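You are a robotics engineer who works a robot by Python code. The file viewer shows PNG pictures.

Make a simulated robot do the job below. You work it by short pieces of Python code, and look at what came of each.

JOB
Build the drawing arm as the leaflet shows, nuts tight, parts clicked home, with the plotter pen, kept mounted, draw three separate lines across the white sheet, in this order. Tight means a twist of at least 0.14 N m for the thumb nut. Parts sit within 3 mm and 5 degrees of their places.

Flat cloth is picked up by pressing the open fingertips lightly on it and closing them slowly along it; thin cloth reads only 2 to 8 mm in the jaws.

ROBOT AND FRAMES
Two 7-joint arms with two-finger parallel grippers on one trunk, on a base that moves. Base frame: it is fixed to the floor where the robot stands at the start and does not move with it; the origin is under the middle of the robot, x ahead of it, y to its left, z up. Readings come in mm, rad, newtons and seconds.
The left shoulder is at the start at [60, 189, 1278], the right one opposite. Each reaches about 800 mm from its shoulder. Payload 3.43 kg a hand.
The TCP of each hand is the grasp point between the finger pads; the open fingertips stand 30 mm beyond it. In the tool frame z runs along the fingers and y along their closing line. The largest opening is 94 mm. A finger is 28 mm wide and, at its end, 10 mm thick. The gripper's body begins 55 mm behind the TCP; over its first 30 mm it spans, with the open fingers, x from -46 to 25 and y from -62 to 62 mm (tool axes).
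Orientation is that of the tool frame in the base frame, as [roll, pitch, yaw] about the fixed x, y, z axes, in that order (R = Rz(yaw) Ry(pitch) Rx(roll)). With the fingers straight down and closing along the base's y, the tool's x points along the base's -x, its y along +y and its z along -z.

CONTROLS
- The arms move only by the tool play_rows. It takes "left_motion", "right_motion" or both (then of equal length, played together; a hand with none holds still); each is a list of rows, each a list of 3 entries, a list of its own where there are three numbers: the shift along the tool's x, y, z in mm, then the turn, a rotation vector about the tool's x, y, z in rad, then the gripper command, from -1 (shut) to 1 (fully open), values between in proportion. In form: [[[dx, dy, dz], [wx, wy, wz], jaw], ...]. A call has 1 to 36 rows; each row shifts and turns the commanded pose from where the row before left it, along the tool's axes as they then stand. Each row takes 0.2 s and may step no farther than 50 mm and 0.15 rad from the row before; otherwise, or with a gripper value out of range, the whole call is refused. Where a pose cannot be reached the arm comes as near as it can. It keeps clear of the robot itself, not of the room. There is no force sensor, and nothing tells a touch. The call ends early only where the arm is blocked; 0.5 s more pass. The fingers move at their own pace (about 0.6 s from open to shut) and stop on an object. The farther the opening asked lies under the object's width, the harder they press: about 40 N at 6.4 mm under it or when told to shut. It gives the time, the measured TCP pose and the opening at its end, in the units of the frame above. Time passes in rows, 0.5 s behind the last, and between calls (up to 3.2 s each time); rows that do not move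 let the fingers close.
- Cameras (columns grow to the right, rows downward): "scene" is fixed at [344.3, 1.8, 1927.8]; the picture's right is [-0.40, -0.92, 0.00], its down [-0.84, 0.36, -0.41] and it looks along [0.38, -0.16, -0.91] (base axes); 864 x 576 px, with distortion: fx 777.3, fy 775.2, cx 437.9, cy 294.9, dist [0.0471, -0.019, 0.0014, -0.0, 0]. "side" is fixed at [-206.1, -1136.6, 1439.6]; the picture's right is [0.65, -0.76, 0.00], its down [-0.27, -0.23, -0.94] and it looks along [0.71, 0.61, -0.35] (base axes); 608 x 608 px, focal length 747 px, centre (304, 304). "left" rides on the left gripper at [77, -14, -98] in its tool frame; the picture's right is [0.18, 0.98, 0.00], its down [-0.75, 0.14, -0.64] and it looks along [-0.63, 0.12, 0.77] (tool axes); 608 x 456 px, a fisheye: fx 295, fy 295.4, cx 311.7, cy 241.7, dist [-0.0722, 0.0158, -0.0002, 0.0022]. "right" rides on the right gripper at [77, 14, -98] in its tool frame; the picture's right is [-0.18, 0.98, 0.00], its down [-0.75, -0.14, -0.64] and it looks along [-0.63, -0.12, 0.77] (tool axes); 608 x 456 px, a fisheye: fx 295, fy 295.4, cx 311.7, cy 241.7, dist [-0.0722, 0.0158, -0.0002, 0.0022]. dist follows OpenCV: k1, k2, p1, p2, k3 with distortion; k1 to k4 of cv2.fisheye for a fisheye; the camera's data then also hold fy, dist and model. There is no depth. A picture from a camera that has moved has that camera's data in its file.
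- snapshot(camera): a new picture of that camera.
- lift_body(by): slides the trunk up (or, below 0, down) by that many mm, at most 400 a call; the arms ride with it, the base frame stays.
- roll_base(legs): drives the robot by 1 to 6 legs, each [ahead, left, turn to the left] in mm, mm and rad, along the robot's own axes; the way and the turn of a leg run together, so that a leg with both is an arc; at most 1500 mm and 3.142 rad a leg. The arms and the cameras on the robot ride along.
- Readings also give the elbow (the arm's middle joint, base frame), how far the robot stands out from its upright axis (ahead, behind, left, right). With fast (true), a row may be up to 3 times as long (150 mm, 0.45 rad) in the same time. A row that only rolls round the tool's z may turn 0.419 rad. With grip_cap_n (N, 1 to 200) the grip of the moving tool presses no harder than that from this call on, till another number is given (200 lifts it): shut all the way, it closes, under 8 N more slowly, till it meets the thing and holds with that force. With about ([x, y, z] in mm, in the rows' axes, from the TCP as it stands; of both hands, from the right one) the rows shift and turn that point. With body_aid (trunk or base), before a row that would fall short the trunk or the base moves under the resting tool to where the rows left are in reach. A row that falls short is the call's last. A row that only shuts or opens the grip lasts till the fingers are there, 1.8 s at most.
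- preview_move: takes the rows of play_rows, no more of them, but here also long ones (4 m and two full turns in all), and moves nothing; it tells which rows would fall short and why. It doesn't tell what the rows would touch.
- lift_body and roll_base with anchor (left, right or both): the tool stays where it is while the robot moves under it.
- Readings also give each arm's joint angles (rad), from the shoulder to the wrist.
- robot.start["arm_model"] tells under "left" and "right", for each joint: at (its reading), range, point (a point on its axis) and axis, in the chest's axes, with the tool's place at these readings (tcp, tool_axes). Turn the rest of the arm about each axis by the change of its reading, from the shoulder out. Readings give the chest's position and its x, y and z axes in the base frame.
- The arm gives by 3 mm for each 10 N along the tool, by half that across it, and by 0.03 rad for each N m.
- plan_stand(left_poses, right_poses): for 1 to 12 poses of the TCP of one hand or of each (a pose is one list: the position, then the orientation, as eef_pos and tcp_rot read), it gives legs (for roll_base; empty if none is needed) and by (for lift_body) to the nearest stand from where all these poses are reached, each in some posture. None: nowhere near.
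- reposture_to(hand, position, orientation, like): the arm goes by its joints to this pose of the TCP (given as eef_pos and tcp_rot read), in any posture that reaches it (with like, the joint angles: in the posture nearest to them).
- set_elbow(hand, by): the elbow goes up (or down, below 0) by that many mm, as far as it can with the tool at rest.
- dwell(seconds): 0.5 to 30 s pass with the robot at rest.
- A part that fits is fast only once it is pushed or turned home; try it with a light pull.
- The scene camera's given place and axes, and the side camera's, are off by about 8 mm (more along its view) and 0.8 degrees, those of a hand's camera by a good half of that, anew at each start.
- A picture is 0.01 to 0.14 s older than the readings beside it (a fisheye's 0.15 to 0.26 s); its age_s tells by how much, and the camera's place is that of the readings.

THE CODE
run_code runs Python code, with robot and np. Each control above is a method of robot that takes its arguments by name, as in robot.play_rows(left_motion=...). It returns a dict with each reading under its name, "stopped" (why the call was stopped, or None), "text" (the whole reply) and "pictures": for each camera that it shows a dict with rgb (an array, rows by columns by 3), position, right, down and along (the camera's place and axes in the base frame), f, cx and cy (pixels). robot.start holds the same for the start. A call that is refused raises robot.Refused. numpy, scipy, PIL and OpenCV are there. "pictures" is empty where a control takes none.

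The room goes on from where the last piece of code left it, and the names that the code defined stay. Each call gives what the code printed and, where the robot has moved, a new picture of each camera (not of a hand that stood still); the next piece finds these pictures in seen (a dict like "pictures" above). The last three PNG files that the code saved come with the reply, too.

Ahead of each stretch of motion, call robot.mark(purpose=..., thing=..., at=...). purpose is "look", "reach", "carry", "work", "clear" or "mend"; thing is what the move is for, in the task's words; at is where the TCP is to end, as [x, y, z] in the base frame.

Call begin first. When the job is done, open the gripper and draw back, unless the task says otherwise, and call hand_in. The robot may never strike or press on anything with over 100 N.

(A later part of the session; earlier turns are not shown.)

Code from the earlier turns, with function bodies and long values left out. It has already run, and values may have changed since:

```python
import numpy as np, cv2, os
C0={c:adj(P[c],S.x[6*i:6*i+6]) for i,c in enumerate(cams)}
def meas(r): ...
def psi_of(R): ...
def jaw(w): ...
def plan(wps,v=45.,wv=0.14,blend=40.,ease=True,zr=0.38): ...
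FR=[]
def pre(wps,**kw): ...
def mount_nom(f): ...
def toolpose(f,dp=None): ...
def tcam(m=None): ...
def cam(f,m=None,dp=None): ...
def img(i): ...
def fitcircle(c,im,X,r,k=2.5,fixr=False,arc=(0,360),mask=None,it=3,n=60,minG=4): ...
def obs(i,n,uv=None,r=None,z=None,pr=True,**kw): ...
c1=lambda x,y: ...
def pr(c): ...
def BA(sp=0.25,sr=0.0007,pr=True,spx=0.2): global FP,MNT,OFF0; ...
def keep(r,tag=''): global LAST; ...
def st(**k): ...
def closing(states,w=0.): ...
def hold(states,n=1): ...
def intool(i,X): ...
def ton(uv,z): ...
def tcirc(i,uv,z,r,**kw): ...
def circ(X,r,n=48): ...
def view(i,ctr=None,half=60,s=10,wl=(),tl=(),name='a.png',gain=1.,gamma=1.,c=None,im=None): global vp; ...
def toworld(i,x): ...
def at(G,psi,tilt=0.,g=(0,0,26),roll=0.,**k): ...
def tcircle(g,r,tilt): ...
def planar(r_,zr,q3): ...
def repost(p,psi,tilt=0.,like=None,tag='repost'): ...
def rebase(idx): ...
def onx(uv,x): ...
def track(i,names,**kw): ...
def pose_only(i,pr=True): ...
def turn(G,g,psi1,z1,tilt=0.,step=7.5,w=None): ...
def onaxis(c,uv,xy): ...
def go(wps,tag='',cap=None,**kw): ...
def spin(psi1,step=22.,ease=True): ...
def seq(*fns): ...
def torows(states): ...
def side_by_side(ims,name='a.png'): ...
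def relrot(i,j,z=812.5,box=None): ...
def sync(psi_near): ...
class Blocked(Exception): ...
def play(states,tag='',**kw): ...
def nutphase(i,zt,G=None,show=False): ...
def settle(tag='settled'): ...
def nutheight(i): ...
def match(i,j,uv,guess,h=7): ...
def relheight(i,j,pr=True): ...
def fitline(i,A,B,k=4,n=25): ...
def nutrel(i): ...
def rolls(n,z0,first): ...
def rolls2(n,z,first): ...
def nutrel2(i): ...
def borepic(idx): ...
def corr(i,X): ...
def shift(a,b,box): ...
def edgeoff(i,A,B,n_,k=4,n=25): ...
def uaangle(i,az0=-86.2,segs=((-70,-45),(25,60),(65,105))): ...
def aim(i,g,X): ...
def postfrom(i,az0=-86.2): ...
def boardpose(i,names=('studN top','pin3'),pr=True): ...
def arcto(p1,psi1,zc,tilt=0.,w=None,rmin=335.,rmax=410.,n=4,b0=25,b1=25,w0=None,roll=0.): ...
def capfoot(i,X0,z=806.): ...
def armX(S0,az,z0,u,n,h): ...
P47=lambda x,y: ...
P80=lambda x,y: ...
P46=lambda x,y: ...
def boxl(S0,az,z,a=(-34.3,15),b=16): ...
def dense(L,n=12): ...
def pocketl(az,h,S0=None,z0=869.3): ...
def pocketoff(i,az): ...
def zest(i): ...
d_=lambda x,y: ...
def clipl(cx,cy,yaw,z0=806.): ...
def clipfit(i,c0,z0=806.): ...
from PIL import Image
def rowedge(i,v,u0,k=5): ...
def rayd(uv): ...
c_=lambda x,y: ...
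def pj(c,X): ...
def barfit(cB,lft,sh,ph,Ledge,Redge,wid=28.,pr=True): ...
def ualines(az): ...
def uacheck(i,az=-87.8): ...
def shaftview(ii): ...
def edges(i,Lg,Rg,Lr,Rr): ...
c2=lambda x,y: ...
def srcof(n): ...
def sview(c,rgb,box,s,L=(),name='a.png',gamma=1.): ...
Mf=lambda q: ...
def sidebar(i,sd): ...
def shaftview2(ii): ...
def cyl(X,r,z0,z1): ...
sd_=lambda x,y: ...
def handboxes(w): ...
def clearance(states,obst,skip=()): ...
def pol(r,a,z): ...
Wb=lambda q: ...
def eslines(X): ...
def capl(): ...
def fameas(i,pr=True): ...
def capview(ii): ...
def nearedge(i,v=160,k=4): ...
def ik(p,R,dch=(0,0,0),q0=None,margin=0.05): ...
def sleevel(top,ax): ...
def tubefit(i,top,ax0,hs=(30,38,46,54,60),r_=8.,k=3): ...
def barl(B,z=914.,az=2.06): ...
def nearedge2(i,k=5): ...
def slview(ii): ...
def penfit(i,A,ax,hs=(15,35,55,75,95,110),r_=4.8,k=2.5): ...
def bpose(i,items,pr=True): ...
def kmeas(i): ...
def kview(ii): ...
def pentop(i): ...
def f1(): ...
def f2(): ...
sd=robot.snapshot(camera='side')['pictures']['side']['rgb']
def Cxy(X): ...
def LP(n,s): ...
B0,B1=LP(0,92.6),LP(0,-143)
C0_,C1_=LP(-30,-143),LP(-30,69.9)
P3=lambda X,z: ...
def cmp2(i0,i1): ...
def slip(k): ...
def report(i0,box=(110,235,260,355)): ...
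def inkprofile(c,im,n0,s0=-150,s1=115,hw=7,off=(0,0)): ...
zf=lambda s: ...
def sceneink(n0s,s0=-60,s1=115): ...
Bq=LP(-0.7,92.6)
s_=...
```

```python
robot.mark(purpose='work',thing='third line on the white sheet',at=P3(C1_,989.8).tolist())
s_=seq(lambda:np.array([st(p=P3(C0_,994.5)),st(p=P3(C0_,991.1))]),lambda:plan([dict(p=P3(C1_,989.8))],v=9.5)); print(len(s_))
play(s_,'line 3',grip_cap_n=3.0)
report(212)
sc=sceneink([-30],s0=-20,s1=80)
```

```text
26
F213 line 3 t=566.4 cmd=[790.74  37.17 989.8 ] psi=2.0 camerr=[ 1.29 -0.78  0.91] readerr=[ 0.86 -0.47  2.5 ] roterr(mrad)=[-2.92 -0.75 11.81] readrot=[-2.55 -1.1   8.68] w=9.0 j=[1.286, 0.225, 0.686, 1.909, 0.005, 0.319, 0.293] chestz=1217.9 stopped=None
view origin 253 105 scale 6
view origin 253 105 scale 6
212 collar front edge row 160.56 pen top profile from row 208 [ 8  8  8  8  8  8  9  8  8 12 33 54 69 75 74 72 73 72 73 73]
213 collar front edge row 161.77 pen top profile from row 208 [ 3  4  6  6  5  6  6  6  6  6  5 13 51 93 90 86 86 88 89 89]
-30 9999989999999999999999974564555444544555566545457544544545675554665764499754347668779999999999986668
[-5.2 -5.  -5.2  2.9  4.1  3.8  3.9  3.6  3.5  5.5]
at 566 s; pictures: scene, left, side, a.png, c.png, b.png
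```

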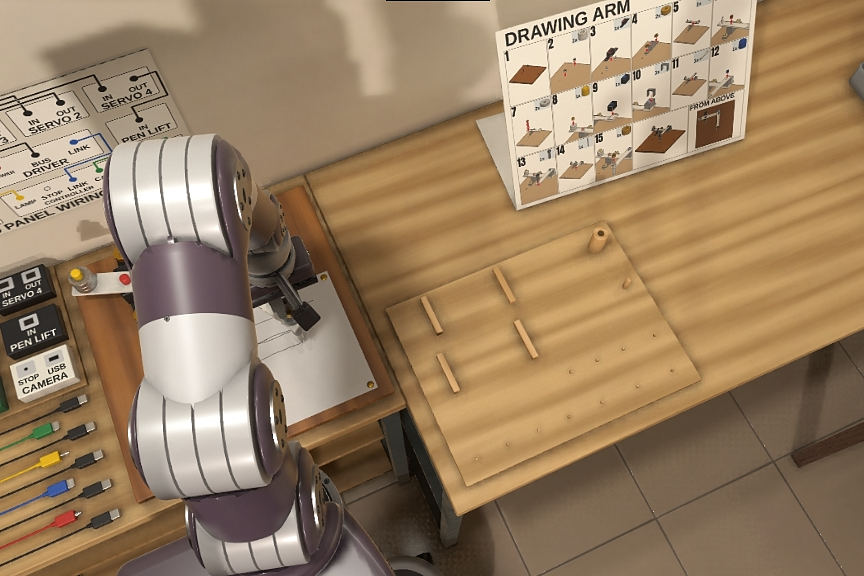

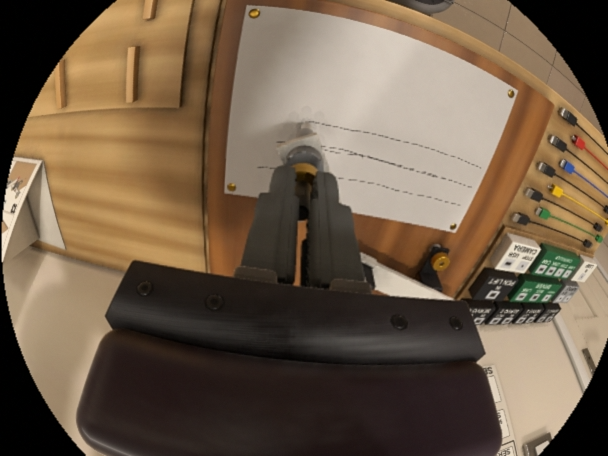

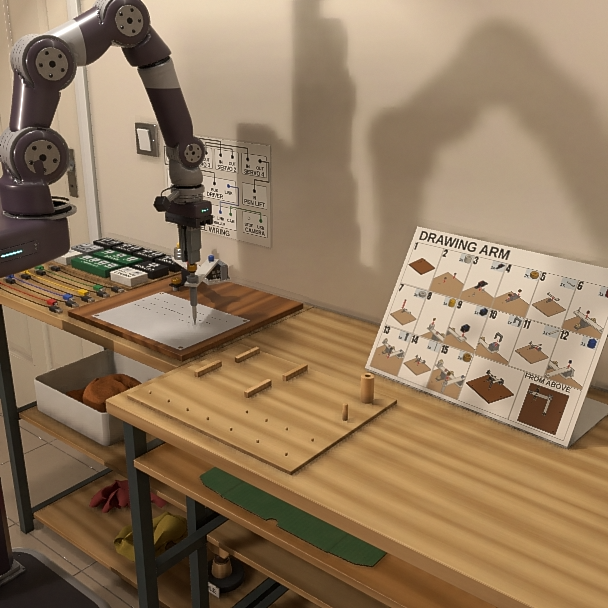

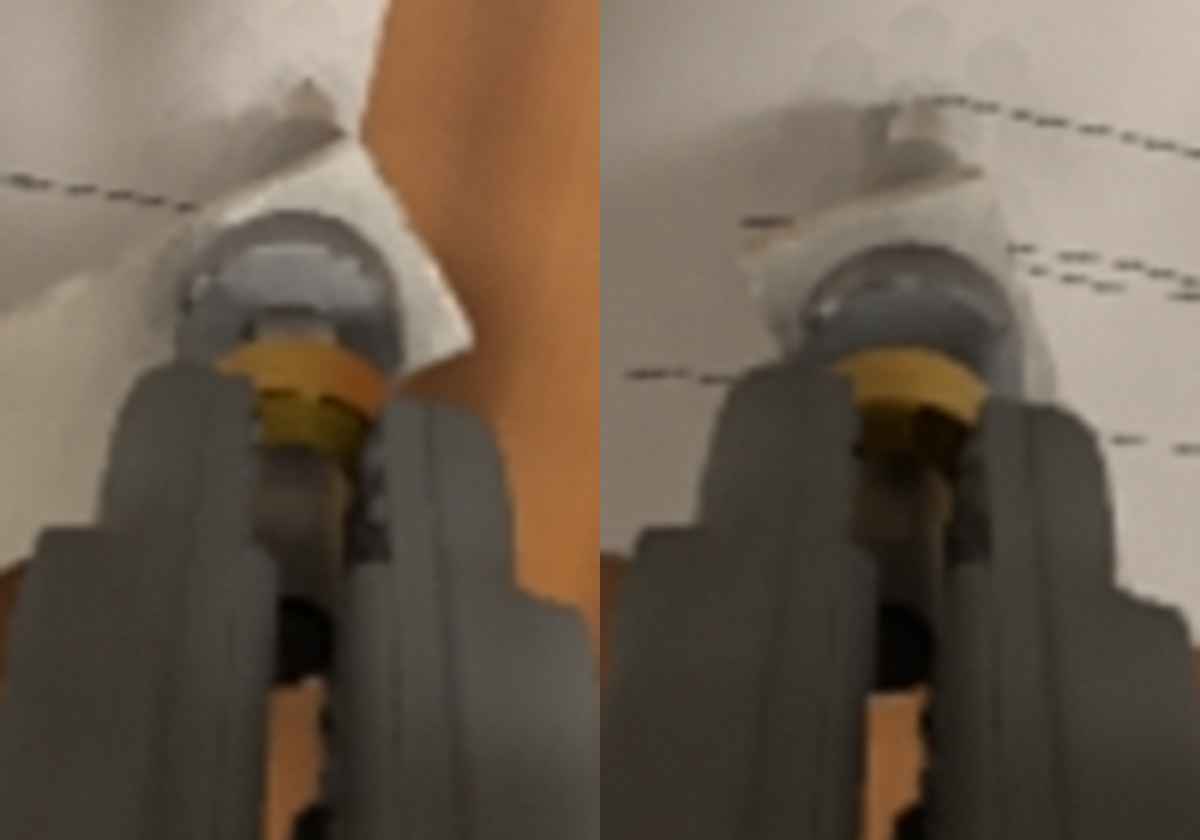

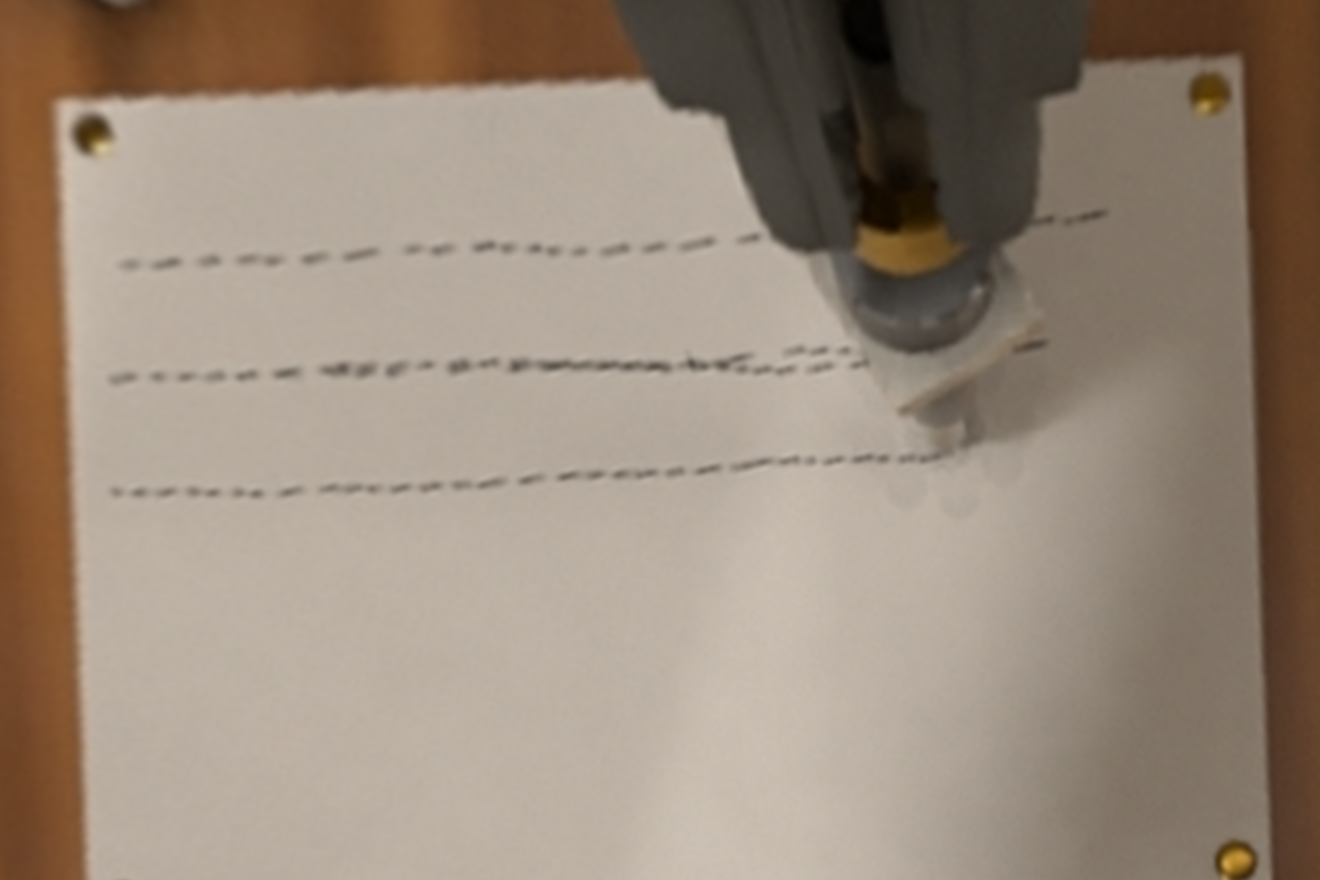

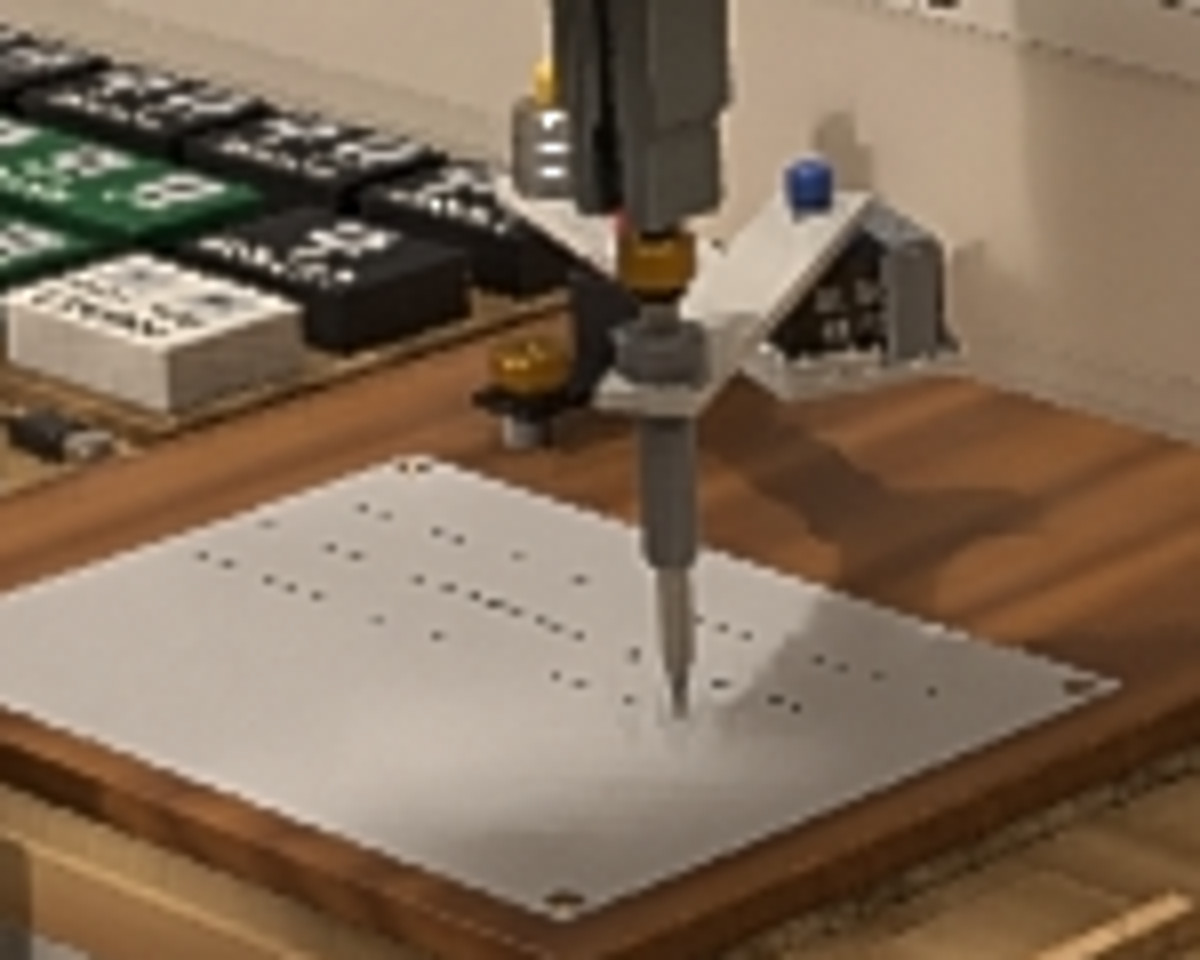

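```python
PK=np.array([815.3,106.2])
robot.mark(purpose='carry',thing='plotter pen',at=P3(PK,998).tolist())
s_=seq(lambda:np.array([st(p=P3(C1_,994)),st(p=P3(C1_,998))]),lambda:plan([dict(p=P3(PK,998))],v=18)); print(len(s_))
play(s_,'back to rest pose',grip_cap_n=5)
report(213)
def handink(i,n0,s0,s1):
    c=cam(i); ss,dk,lat=inkprofile(c,img(i),n0,s0=s0,s1=s1,hw=8); return ss,dk,lat
for i in (213,214):
    ss,dk,lat=handink(i,-29,-150,80); print(i,''.join(str(min(9,int(round(x*10)))) for x in dk))
```

```text
8
F214 back to rest pose t=568.4 cmd=[815.7  107.73 998.  ] psi=2.0 camerr=[ 0.5  -0.23  2.5 ] readerr=[ 0.3  -0.03  3.1 ] roterr(mrad)=[-6.39 -0.07  9.91] readrot=[-6.63  0.74  9.69] w=9.0 j=[1.527, 0.243, 0.654, 1.866, 0.014, 0.375, 0.044] chestz=1217.9 stopped=None
view origin 253 105 scale 6
view origin 253 105 scale 6
213 collar front edge row 161.77 pen top profile from row 208 [ 3  4  6  6  5  6  6  6  6  6  5 13 51 93 90 86 86 88 89 89]
214 collar front edge row 161.36 pen top profile from row 208 [  2   3   6   6   6   7   7   6   6   6   4  14  55 103 112 114 114 113 114 113]
213 00000000244212455322355431135532355311245323552101245544210023455434554335532134554212455552124554323555553200246544311136665434566422466534555542135554212565564224566666665544555653354224555422577776676212546658999999999999767764
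214 00000145323445334553212443134423444455542354324455531124555555542135553244324445433554432344542345531244444423455554323455422344422442354553245553255443245544323455544443224445424532455334443234454245334544566544544443100000000000
at 568 s; pictures: scene, left, side, a.png, c.png, b.png
```

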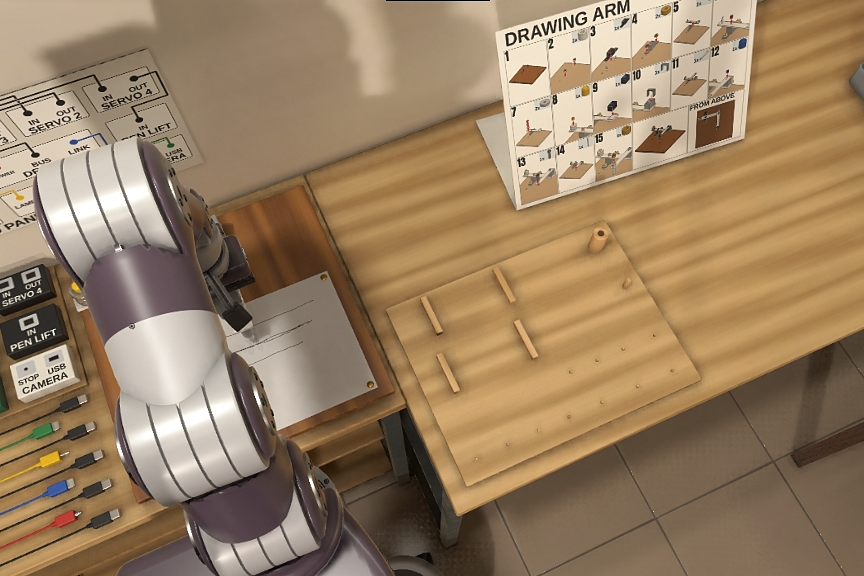

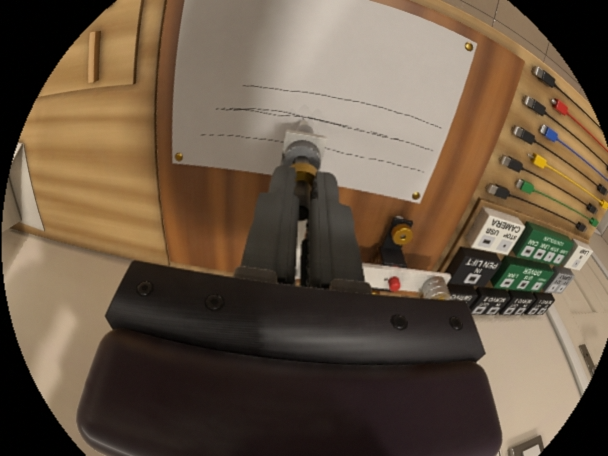

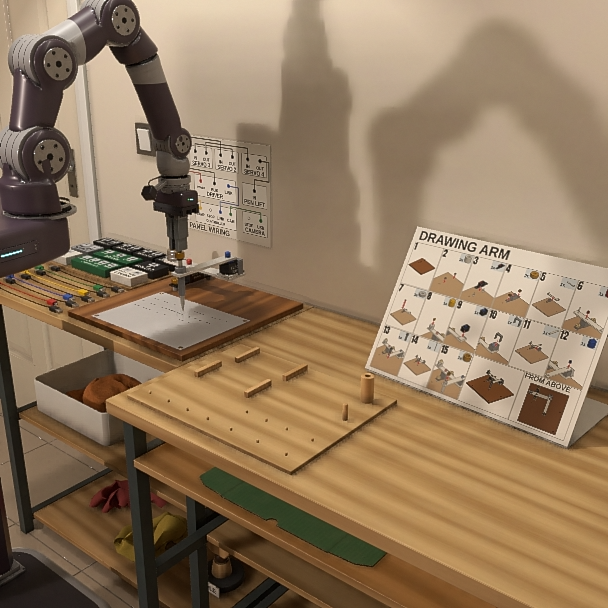

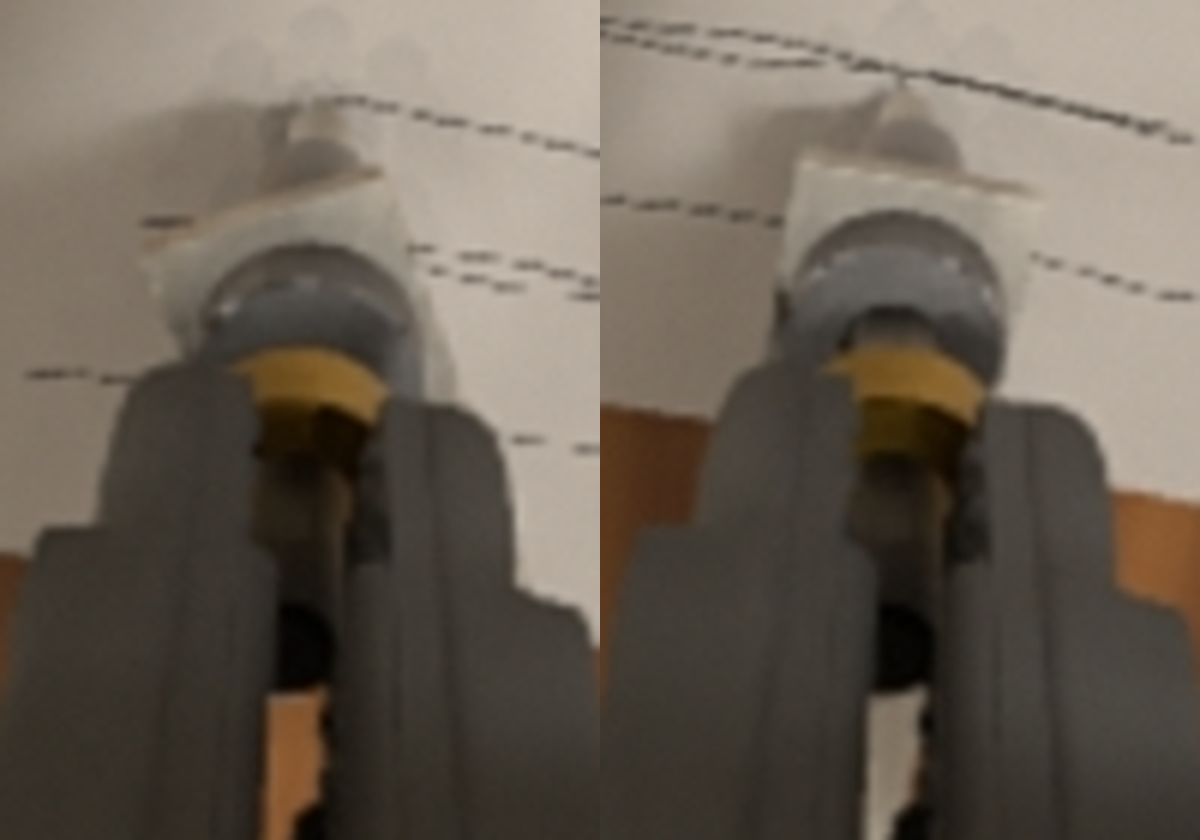

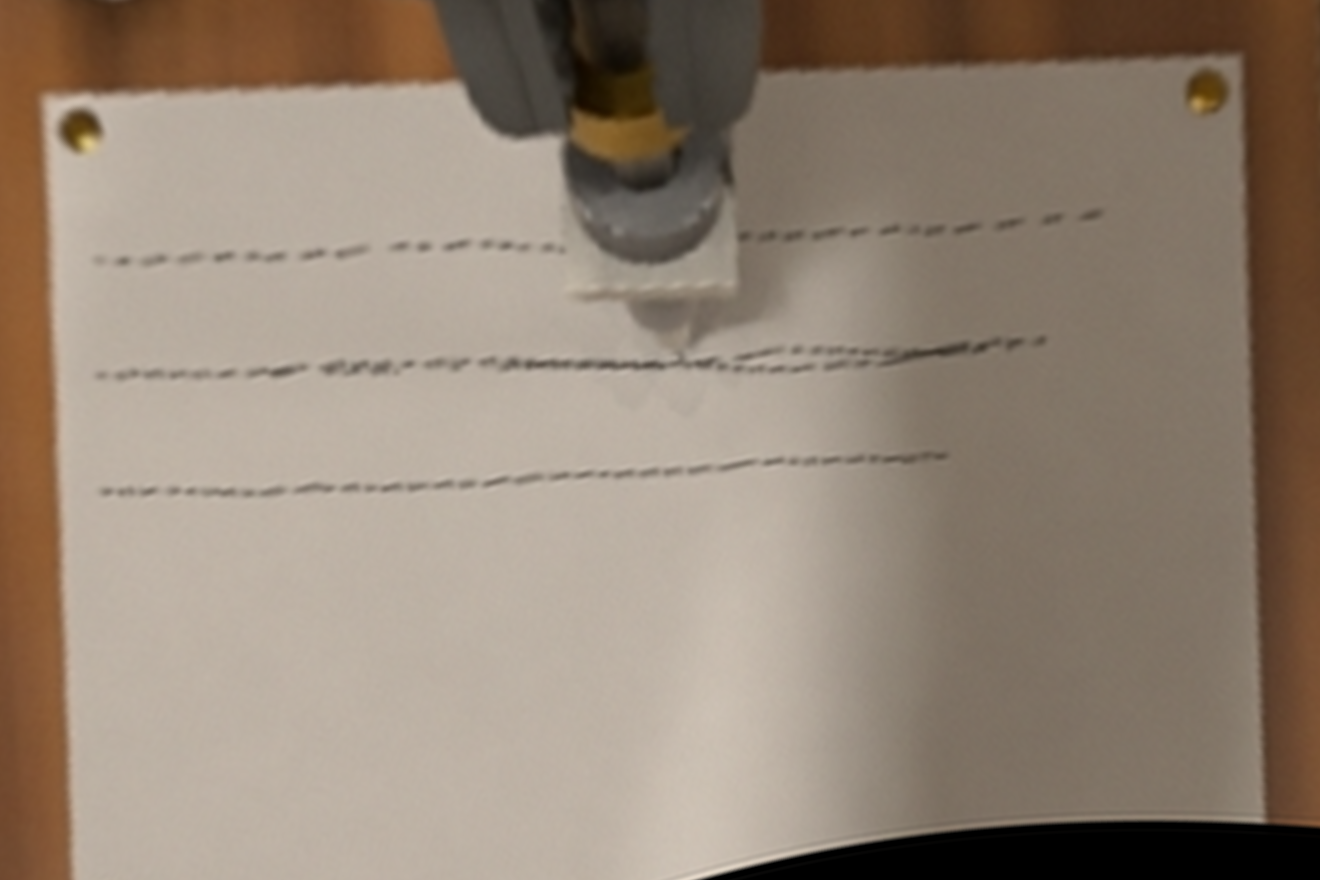

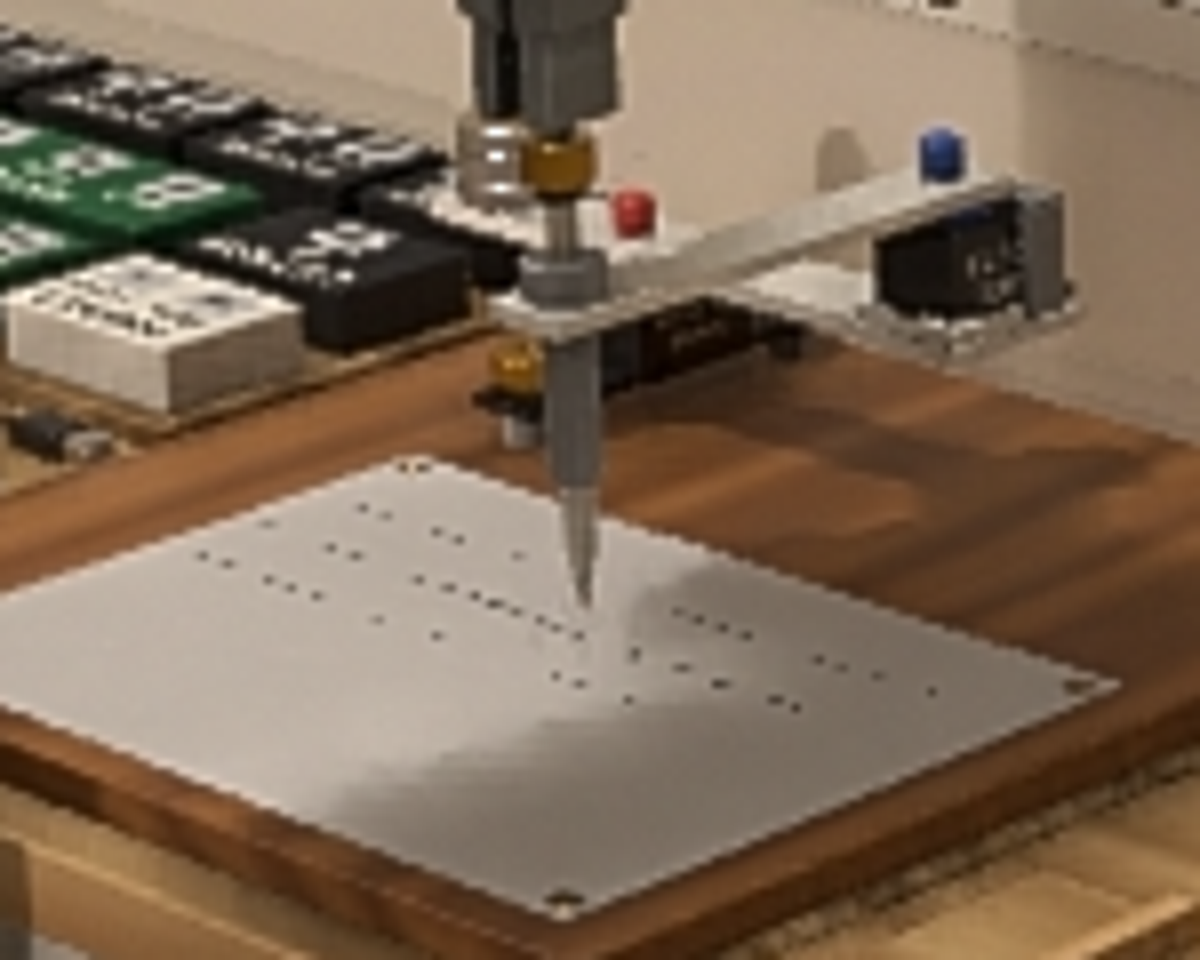

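```python
robot.mark(purpose='carry',thing='plotter pen',at=P3(PK,990).tolist())
play(np.array([st(p=P3(PK,993)),st(p=P3(PK,990))]),'set pen down',grip_cap_n=3)
robot.mark(purpose='clear',thing='plotter pen',at=P3(PK,1030).tolist())
s_=seq(lambda:hold(np.array([st(w=40)]),1),lambda:plan([dict(z=1030)],v=20)); print(len(s_))
play(s_,'let go and rise')
i=len(FR)-1
Image.fromarray(img(i).astype(np.uint8)).crop((150,20,500,320)).resize((1400,1200),Image.LANCZOS).save('a.png')
sd2=robot.snapshot(camera='side')['pictures']['side']['rgb']
a=sview(C0['side'],sd,(160,240,255,320),7,name='b.png'); b=sview(C0['side'],sd2,(160,240,255,320),7,name='b.png')
I=Image.new('RGB',(1330,560)); I.paste(a,(0,0)); I.paste(b,(665,0)); I.save('b.png')
```

```text
F215 set pen down t=569.0 cmd=[815.7  107.73 990.  ] psi=2.0 camerr=[ 0.5  -0.54  2.25] readerr=[ 0.7  -0.83  2.6 ] roterr(mrad)=[-4.63  0.95 10.12] readrot=[-5.55 -1.22  9.68] w=9.0 j=[1.524, 0.264, 0.665, 1.857, 0.01, 0.354, 0.051] chestz=1218.0 stopped=None
6
F216 let go and rise t=570.8 cmd=[ 815.7   107.73 1030.  ] psi=2.0 camerr=[-1.31 -0.61  2.26] readerr=[ 0.9  -2.23  1.1 ] roterr(mrad)=[-4.08 -3.02  9.67] readrot=[-5.55 -1.22  9.68] w=40.0 j=[1.522, 0.171, 0.609, 1.897, 0.007, 0.463, 0.056] chestz=1217.9 stopped=None
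at 571 s; pictures: scene, left, side, a.png, b.png
```

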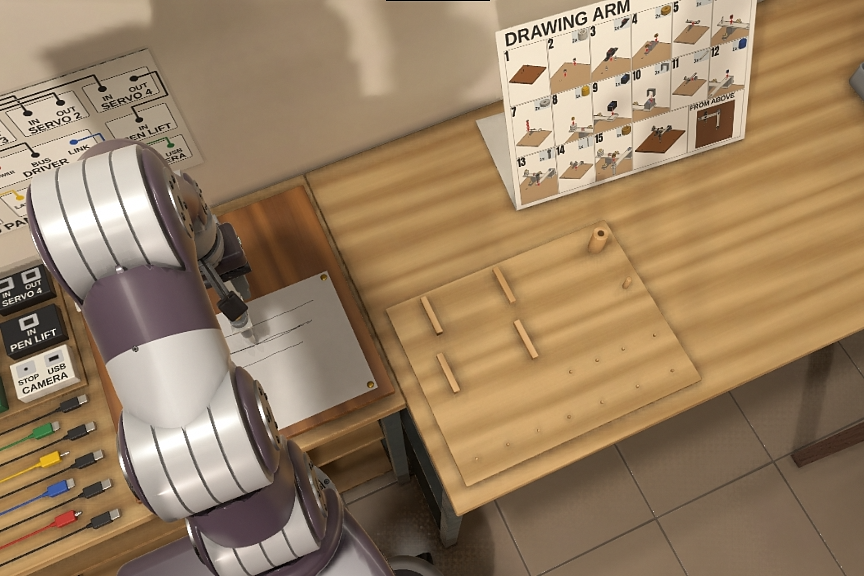

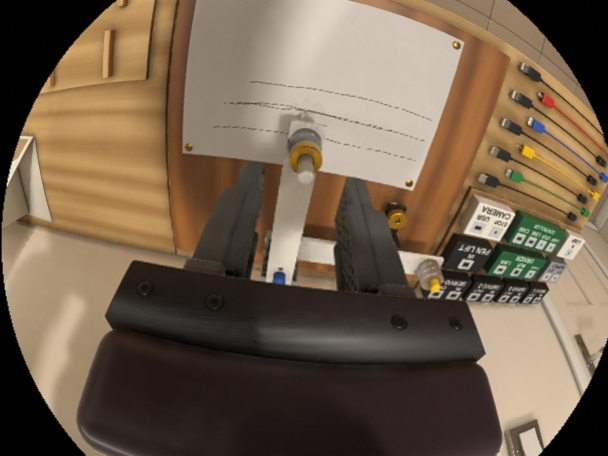

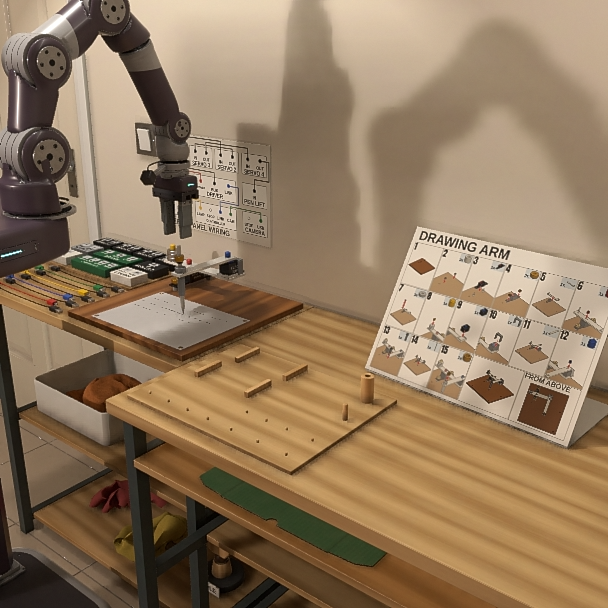

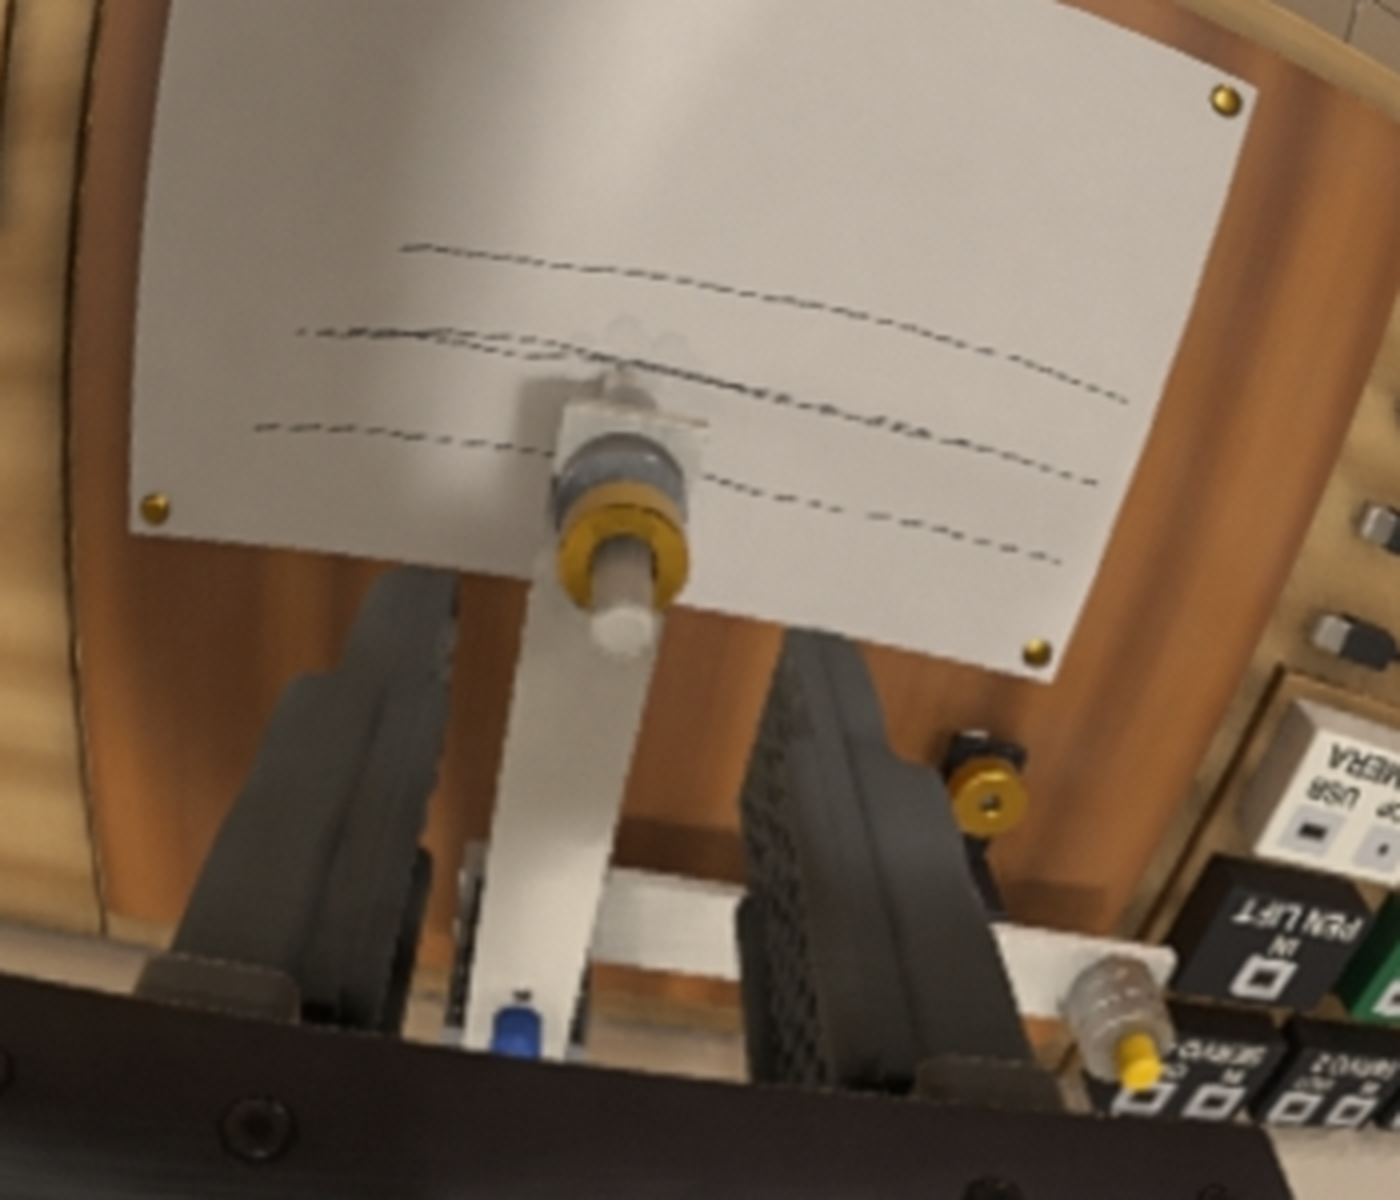

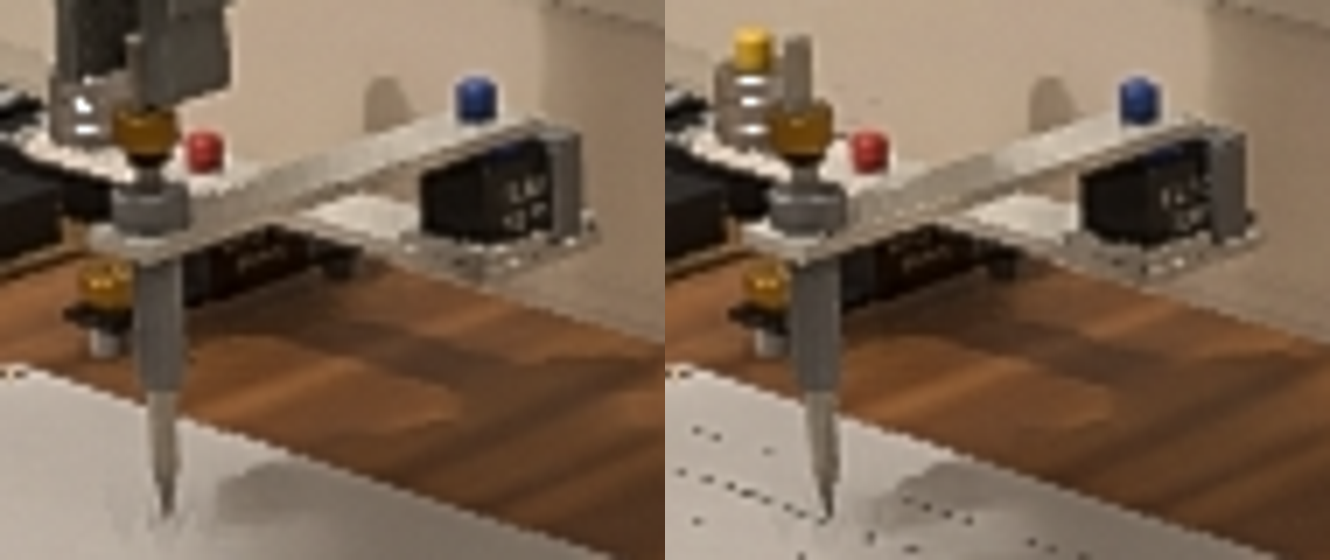

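```python
for i in (204,205,206,210,211,212,213,214,216):
    ss,dk,lat=inkprofile(cam(i),img(i),30,s0=-150,s1=-20,hw=7); print(i,''.join(str(min(9,int(round(x*10)))) for x in dk))
END=np.array([680,385,1080.])
s_=plan([dict(p=np.array([800,135,1065.]),psi=5,w=70),dict(p=END,psi=35,w=94)],v=38)
r=robot.preview_move(left_motion=torows(s_)); print(len(s_),r['text'][:300])
if 'every row is in reach' in r['text']:
    robot.mark(purpose='clear',thing='drawing arm',at=END.tolist())
    play(s_,'draw back',grip_cap_n=200)
    sc=sceneink([30,0,-28],s0=-150,s1=115)
    Image.fromarray(sc.astype(np.uint8)).crop((60,215,400,455)).resize((1360,960),Image.BICUBIC).save('a.png')
    sd2=robot.snapshot(camera='side')['pictures']['side']['rgb']
    sview(C0['side'],sd2,(110,230,260,350),8,name='b.png')
    Image.fromarray(img(len(FR)-1).astype(np.uint8)).resize((1216,912),Image.LANCZOS).save('c.png')
```

```text
204 0000000000024431125554112455431124555411245543354324554311245555423455541123455665542114444235530024555543236643345556534553355345
205 0000001222345433344532112445531012455421124543345310245565421234543112455544444532344532454431124555531135532345323542344323442454
206 0000122234564111244554421134444321123455310132111345653100025554311134444445553112455422455442100234432112310134432345334652013454
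210 9999999999999999999978995334666755678787547998899875688897522356553246545666543223553234421366554311244544554443223454442124421255
211 0000000146531124432100134454321124456420013664235543211246656420024555421000000134553102454201356555310024642245424664345421145420
212 9999999999996666899999999996020000000010000111111223457999999643454421023566555543212443113554310024445531233224541135545542145431
213 0000000000001244421123456664100124566310013455433465420001356654210024555555320000013443212465432000136666434653102466335541113542
214 0000001221124552112444552112444442113666421135532345542001356554202554444421000023554113653001455564211354235643344211355335532389
216 0000001232112565431001256664100134542100256532565431013566553100134444310000001244310155420013555652001256423553357633554210179999
10 left hand would fall short: row 7, 8, 9, 10 (row 7: joint 1 at its end (1 is at the shoulder); short by 14.0 mm and 0.017 rad; no clear posture reaches the last pose from here; it does with the base -71.0 mm ahead and -71.0 to the left; it does with the tool turned by [0.419, 0.297, 0.0] rad about t
at 571 s; pictures: scene, side
```

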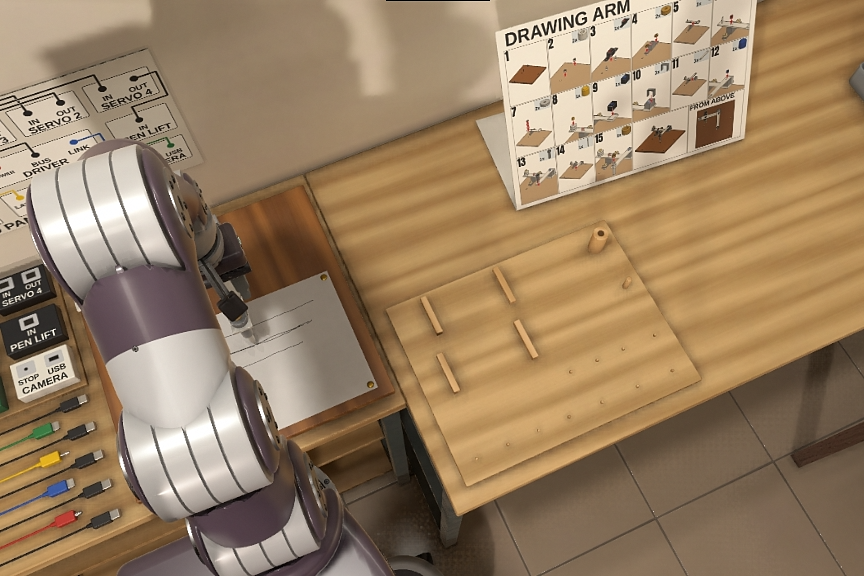

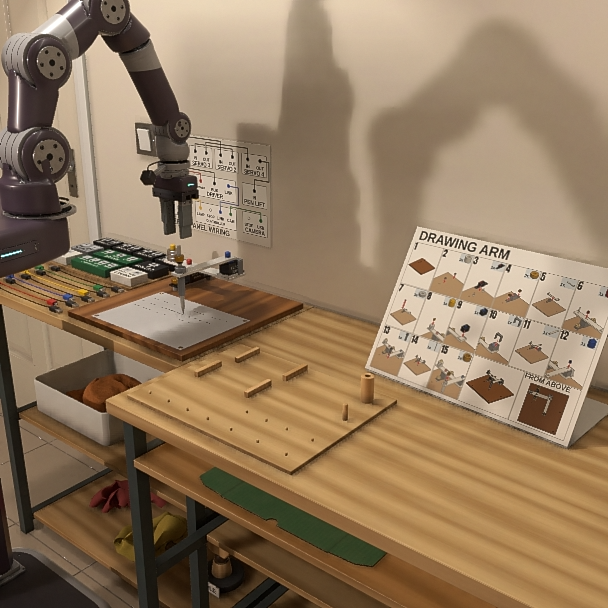

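```python
END=np.array([770,-110,1110.])
s_=plan([dict(p=np.array([810,85,1070.]),psi=0,w=70),dict(p=END,psi=-20,w=94)],v=38)
r=robot.preview_move(left_motion=torows(s_)); print(len(s_),r['text'][:300])
if 'every row is in reach' in r['text']:
    robot.mark(purpose='clear',thing='drawing arm',at=END.tolist())
    play(s_,'draw back')
    sc=sceneink([30,0,-28],s0=-150,s1=115)
    Image.fromarray(sc.astype(np.uint8)).crop((60,215,400,455)).resize((1360,960),Image.BICUBIC).save('a.png')
    sd2=robot.snapshot(camera='side')['pictures']['side']['rgb']
    sview(C0['side'],sd2,(110,230,260,350),8,name='b.png')
    Image.fromarray(img(len(FR)-1).astype(np.uint8)).resize((1216,912),Image.LANCZOS).save('c.png')
```

```text
8 every row is in reach
F217 draw back t=573.0 cmd=[ 770. -110. 1110.] psi=-20.0 camerr=[ 1.22 -2.    1.09] readerr=[ 1.1 -0.2  0.5] roterr(mrad)=[ 1.19 -0.01  2.58] readrot=[ 1.76 -2.76  2.48] w=93.1 j=[0.85, 0.145, 0.449, 1.787, -0.003, 0.761, 0.347] chestz=1219.5 stopped=None
30 0000000245455444346443345345444334321121111110014999999992222100000000000000000000000000000000000000000000000000000000000001123334444444443210001223455555554443332322222211000000000000000111359999999999998799999832210000000000000000122344556669999999999985100000000
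[ 0.   0.1 -0.7 -0.2  5.7  5.6 -6.3  0.   0.   0.   0.   0.   6.   4.9  5.9 -5.  -4.9 -5.3  0.   4.6  1.2 -0.8  0.   6.8  4.7  5.   0. ]
0 0000003653234444455476510011111000000000000000000000000000000000012321000015999999999952111110000000000000012222333445554443211001234555555555444333322222222111111100000000000111111111111211111100011111211121111100010012457789999999679987554630000000000000000000000
[ 0.   1.1 -2.   5.7  0.   0.   0.   0.   4.6 -5.   0.   5.   5.  -5.7 -4.9 -5.2 -5.8  0.  -5.5 -5.6 -5.2 -5.1  4.6  5.3  1.1  0.   0. ]
-28 9999630000000100000000000000000000000000000000000000000000000000000000000000000000000000000000000000000000135899999999999456665554443222222211111210000000000000000010112222222111000000000000000110000001235679999999987300000000000000000000000000000000000000000000000
[ 5.1  0.   6.7  0.   0.   0.   0.   0.   0.   0.   0.   6.1  1.8 -5.3 -5.4 -6.1 -3.4 -5.  -5.6 -5.9 -0.3  3.8  0.   0.   0.   0.   0. ]
at 573 s; pictures: scene, left, side, a.png, b.png, c.png
```

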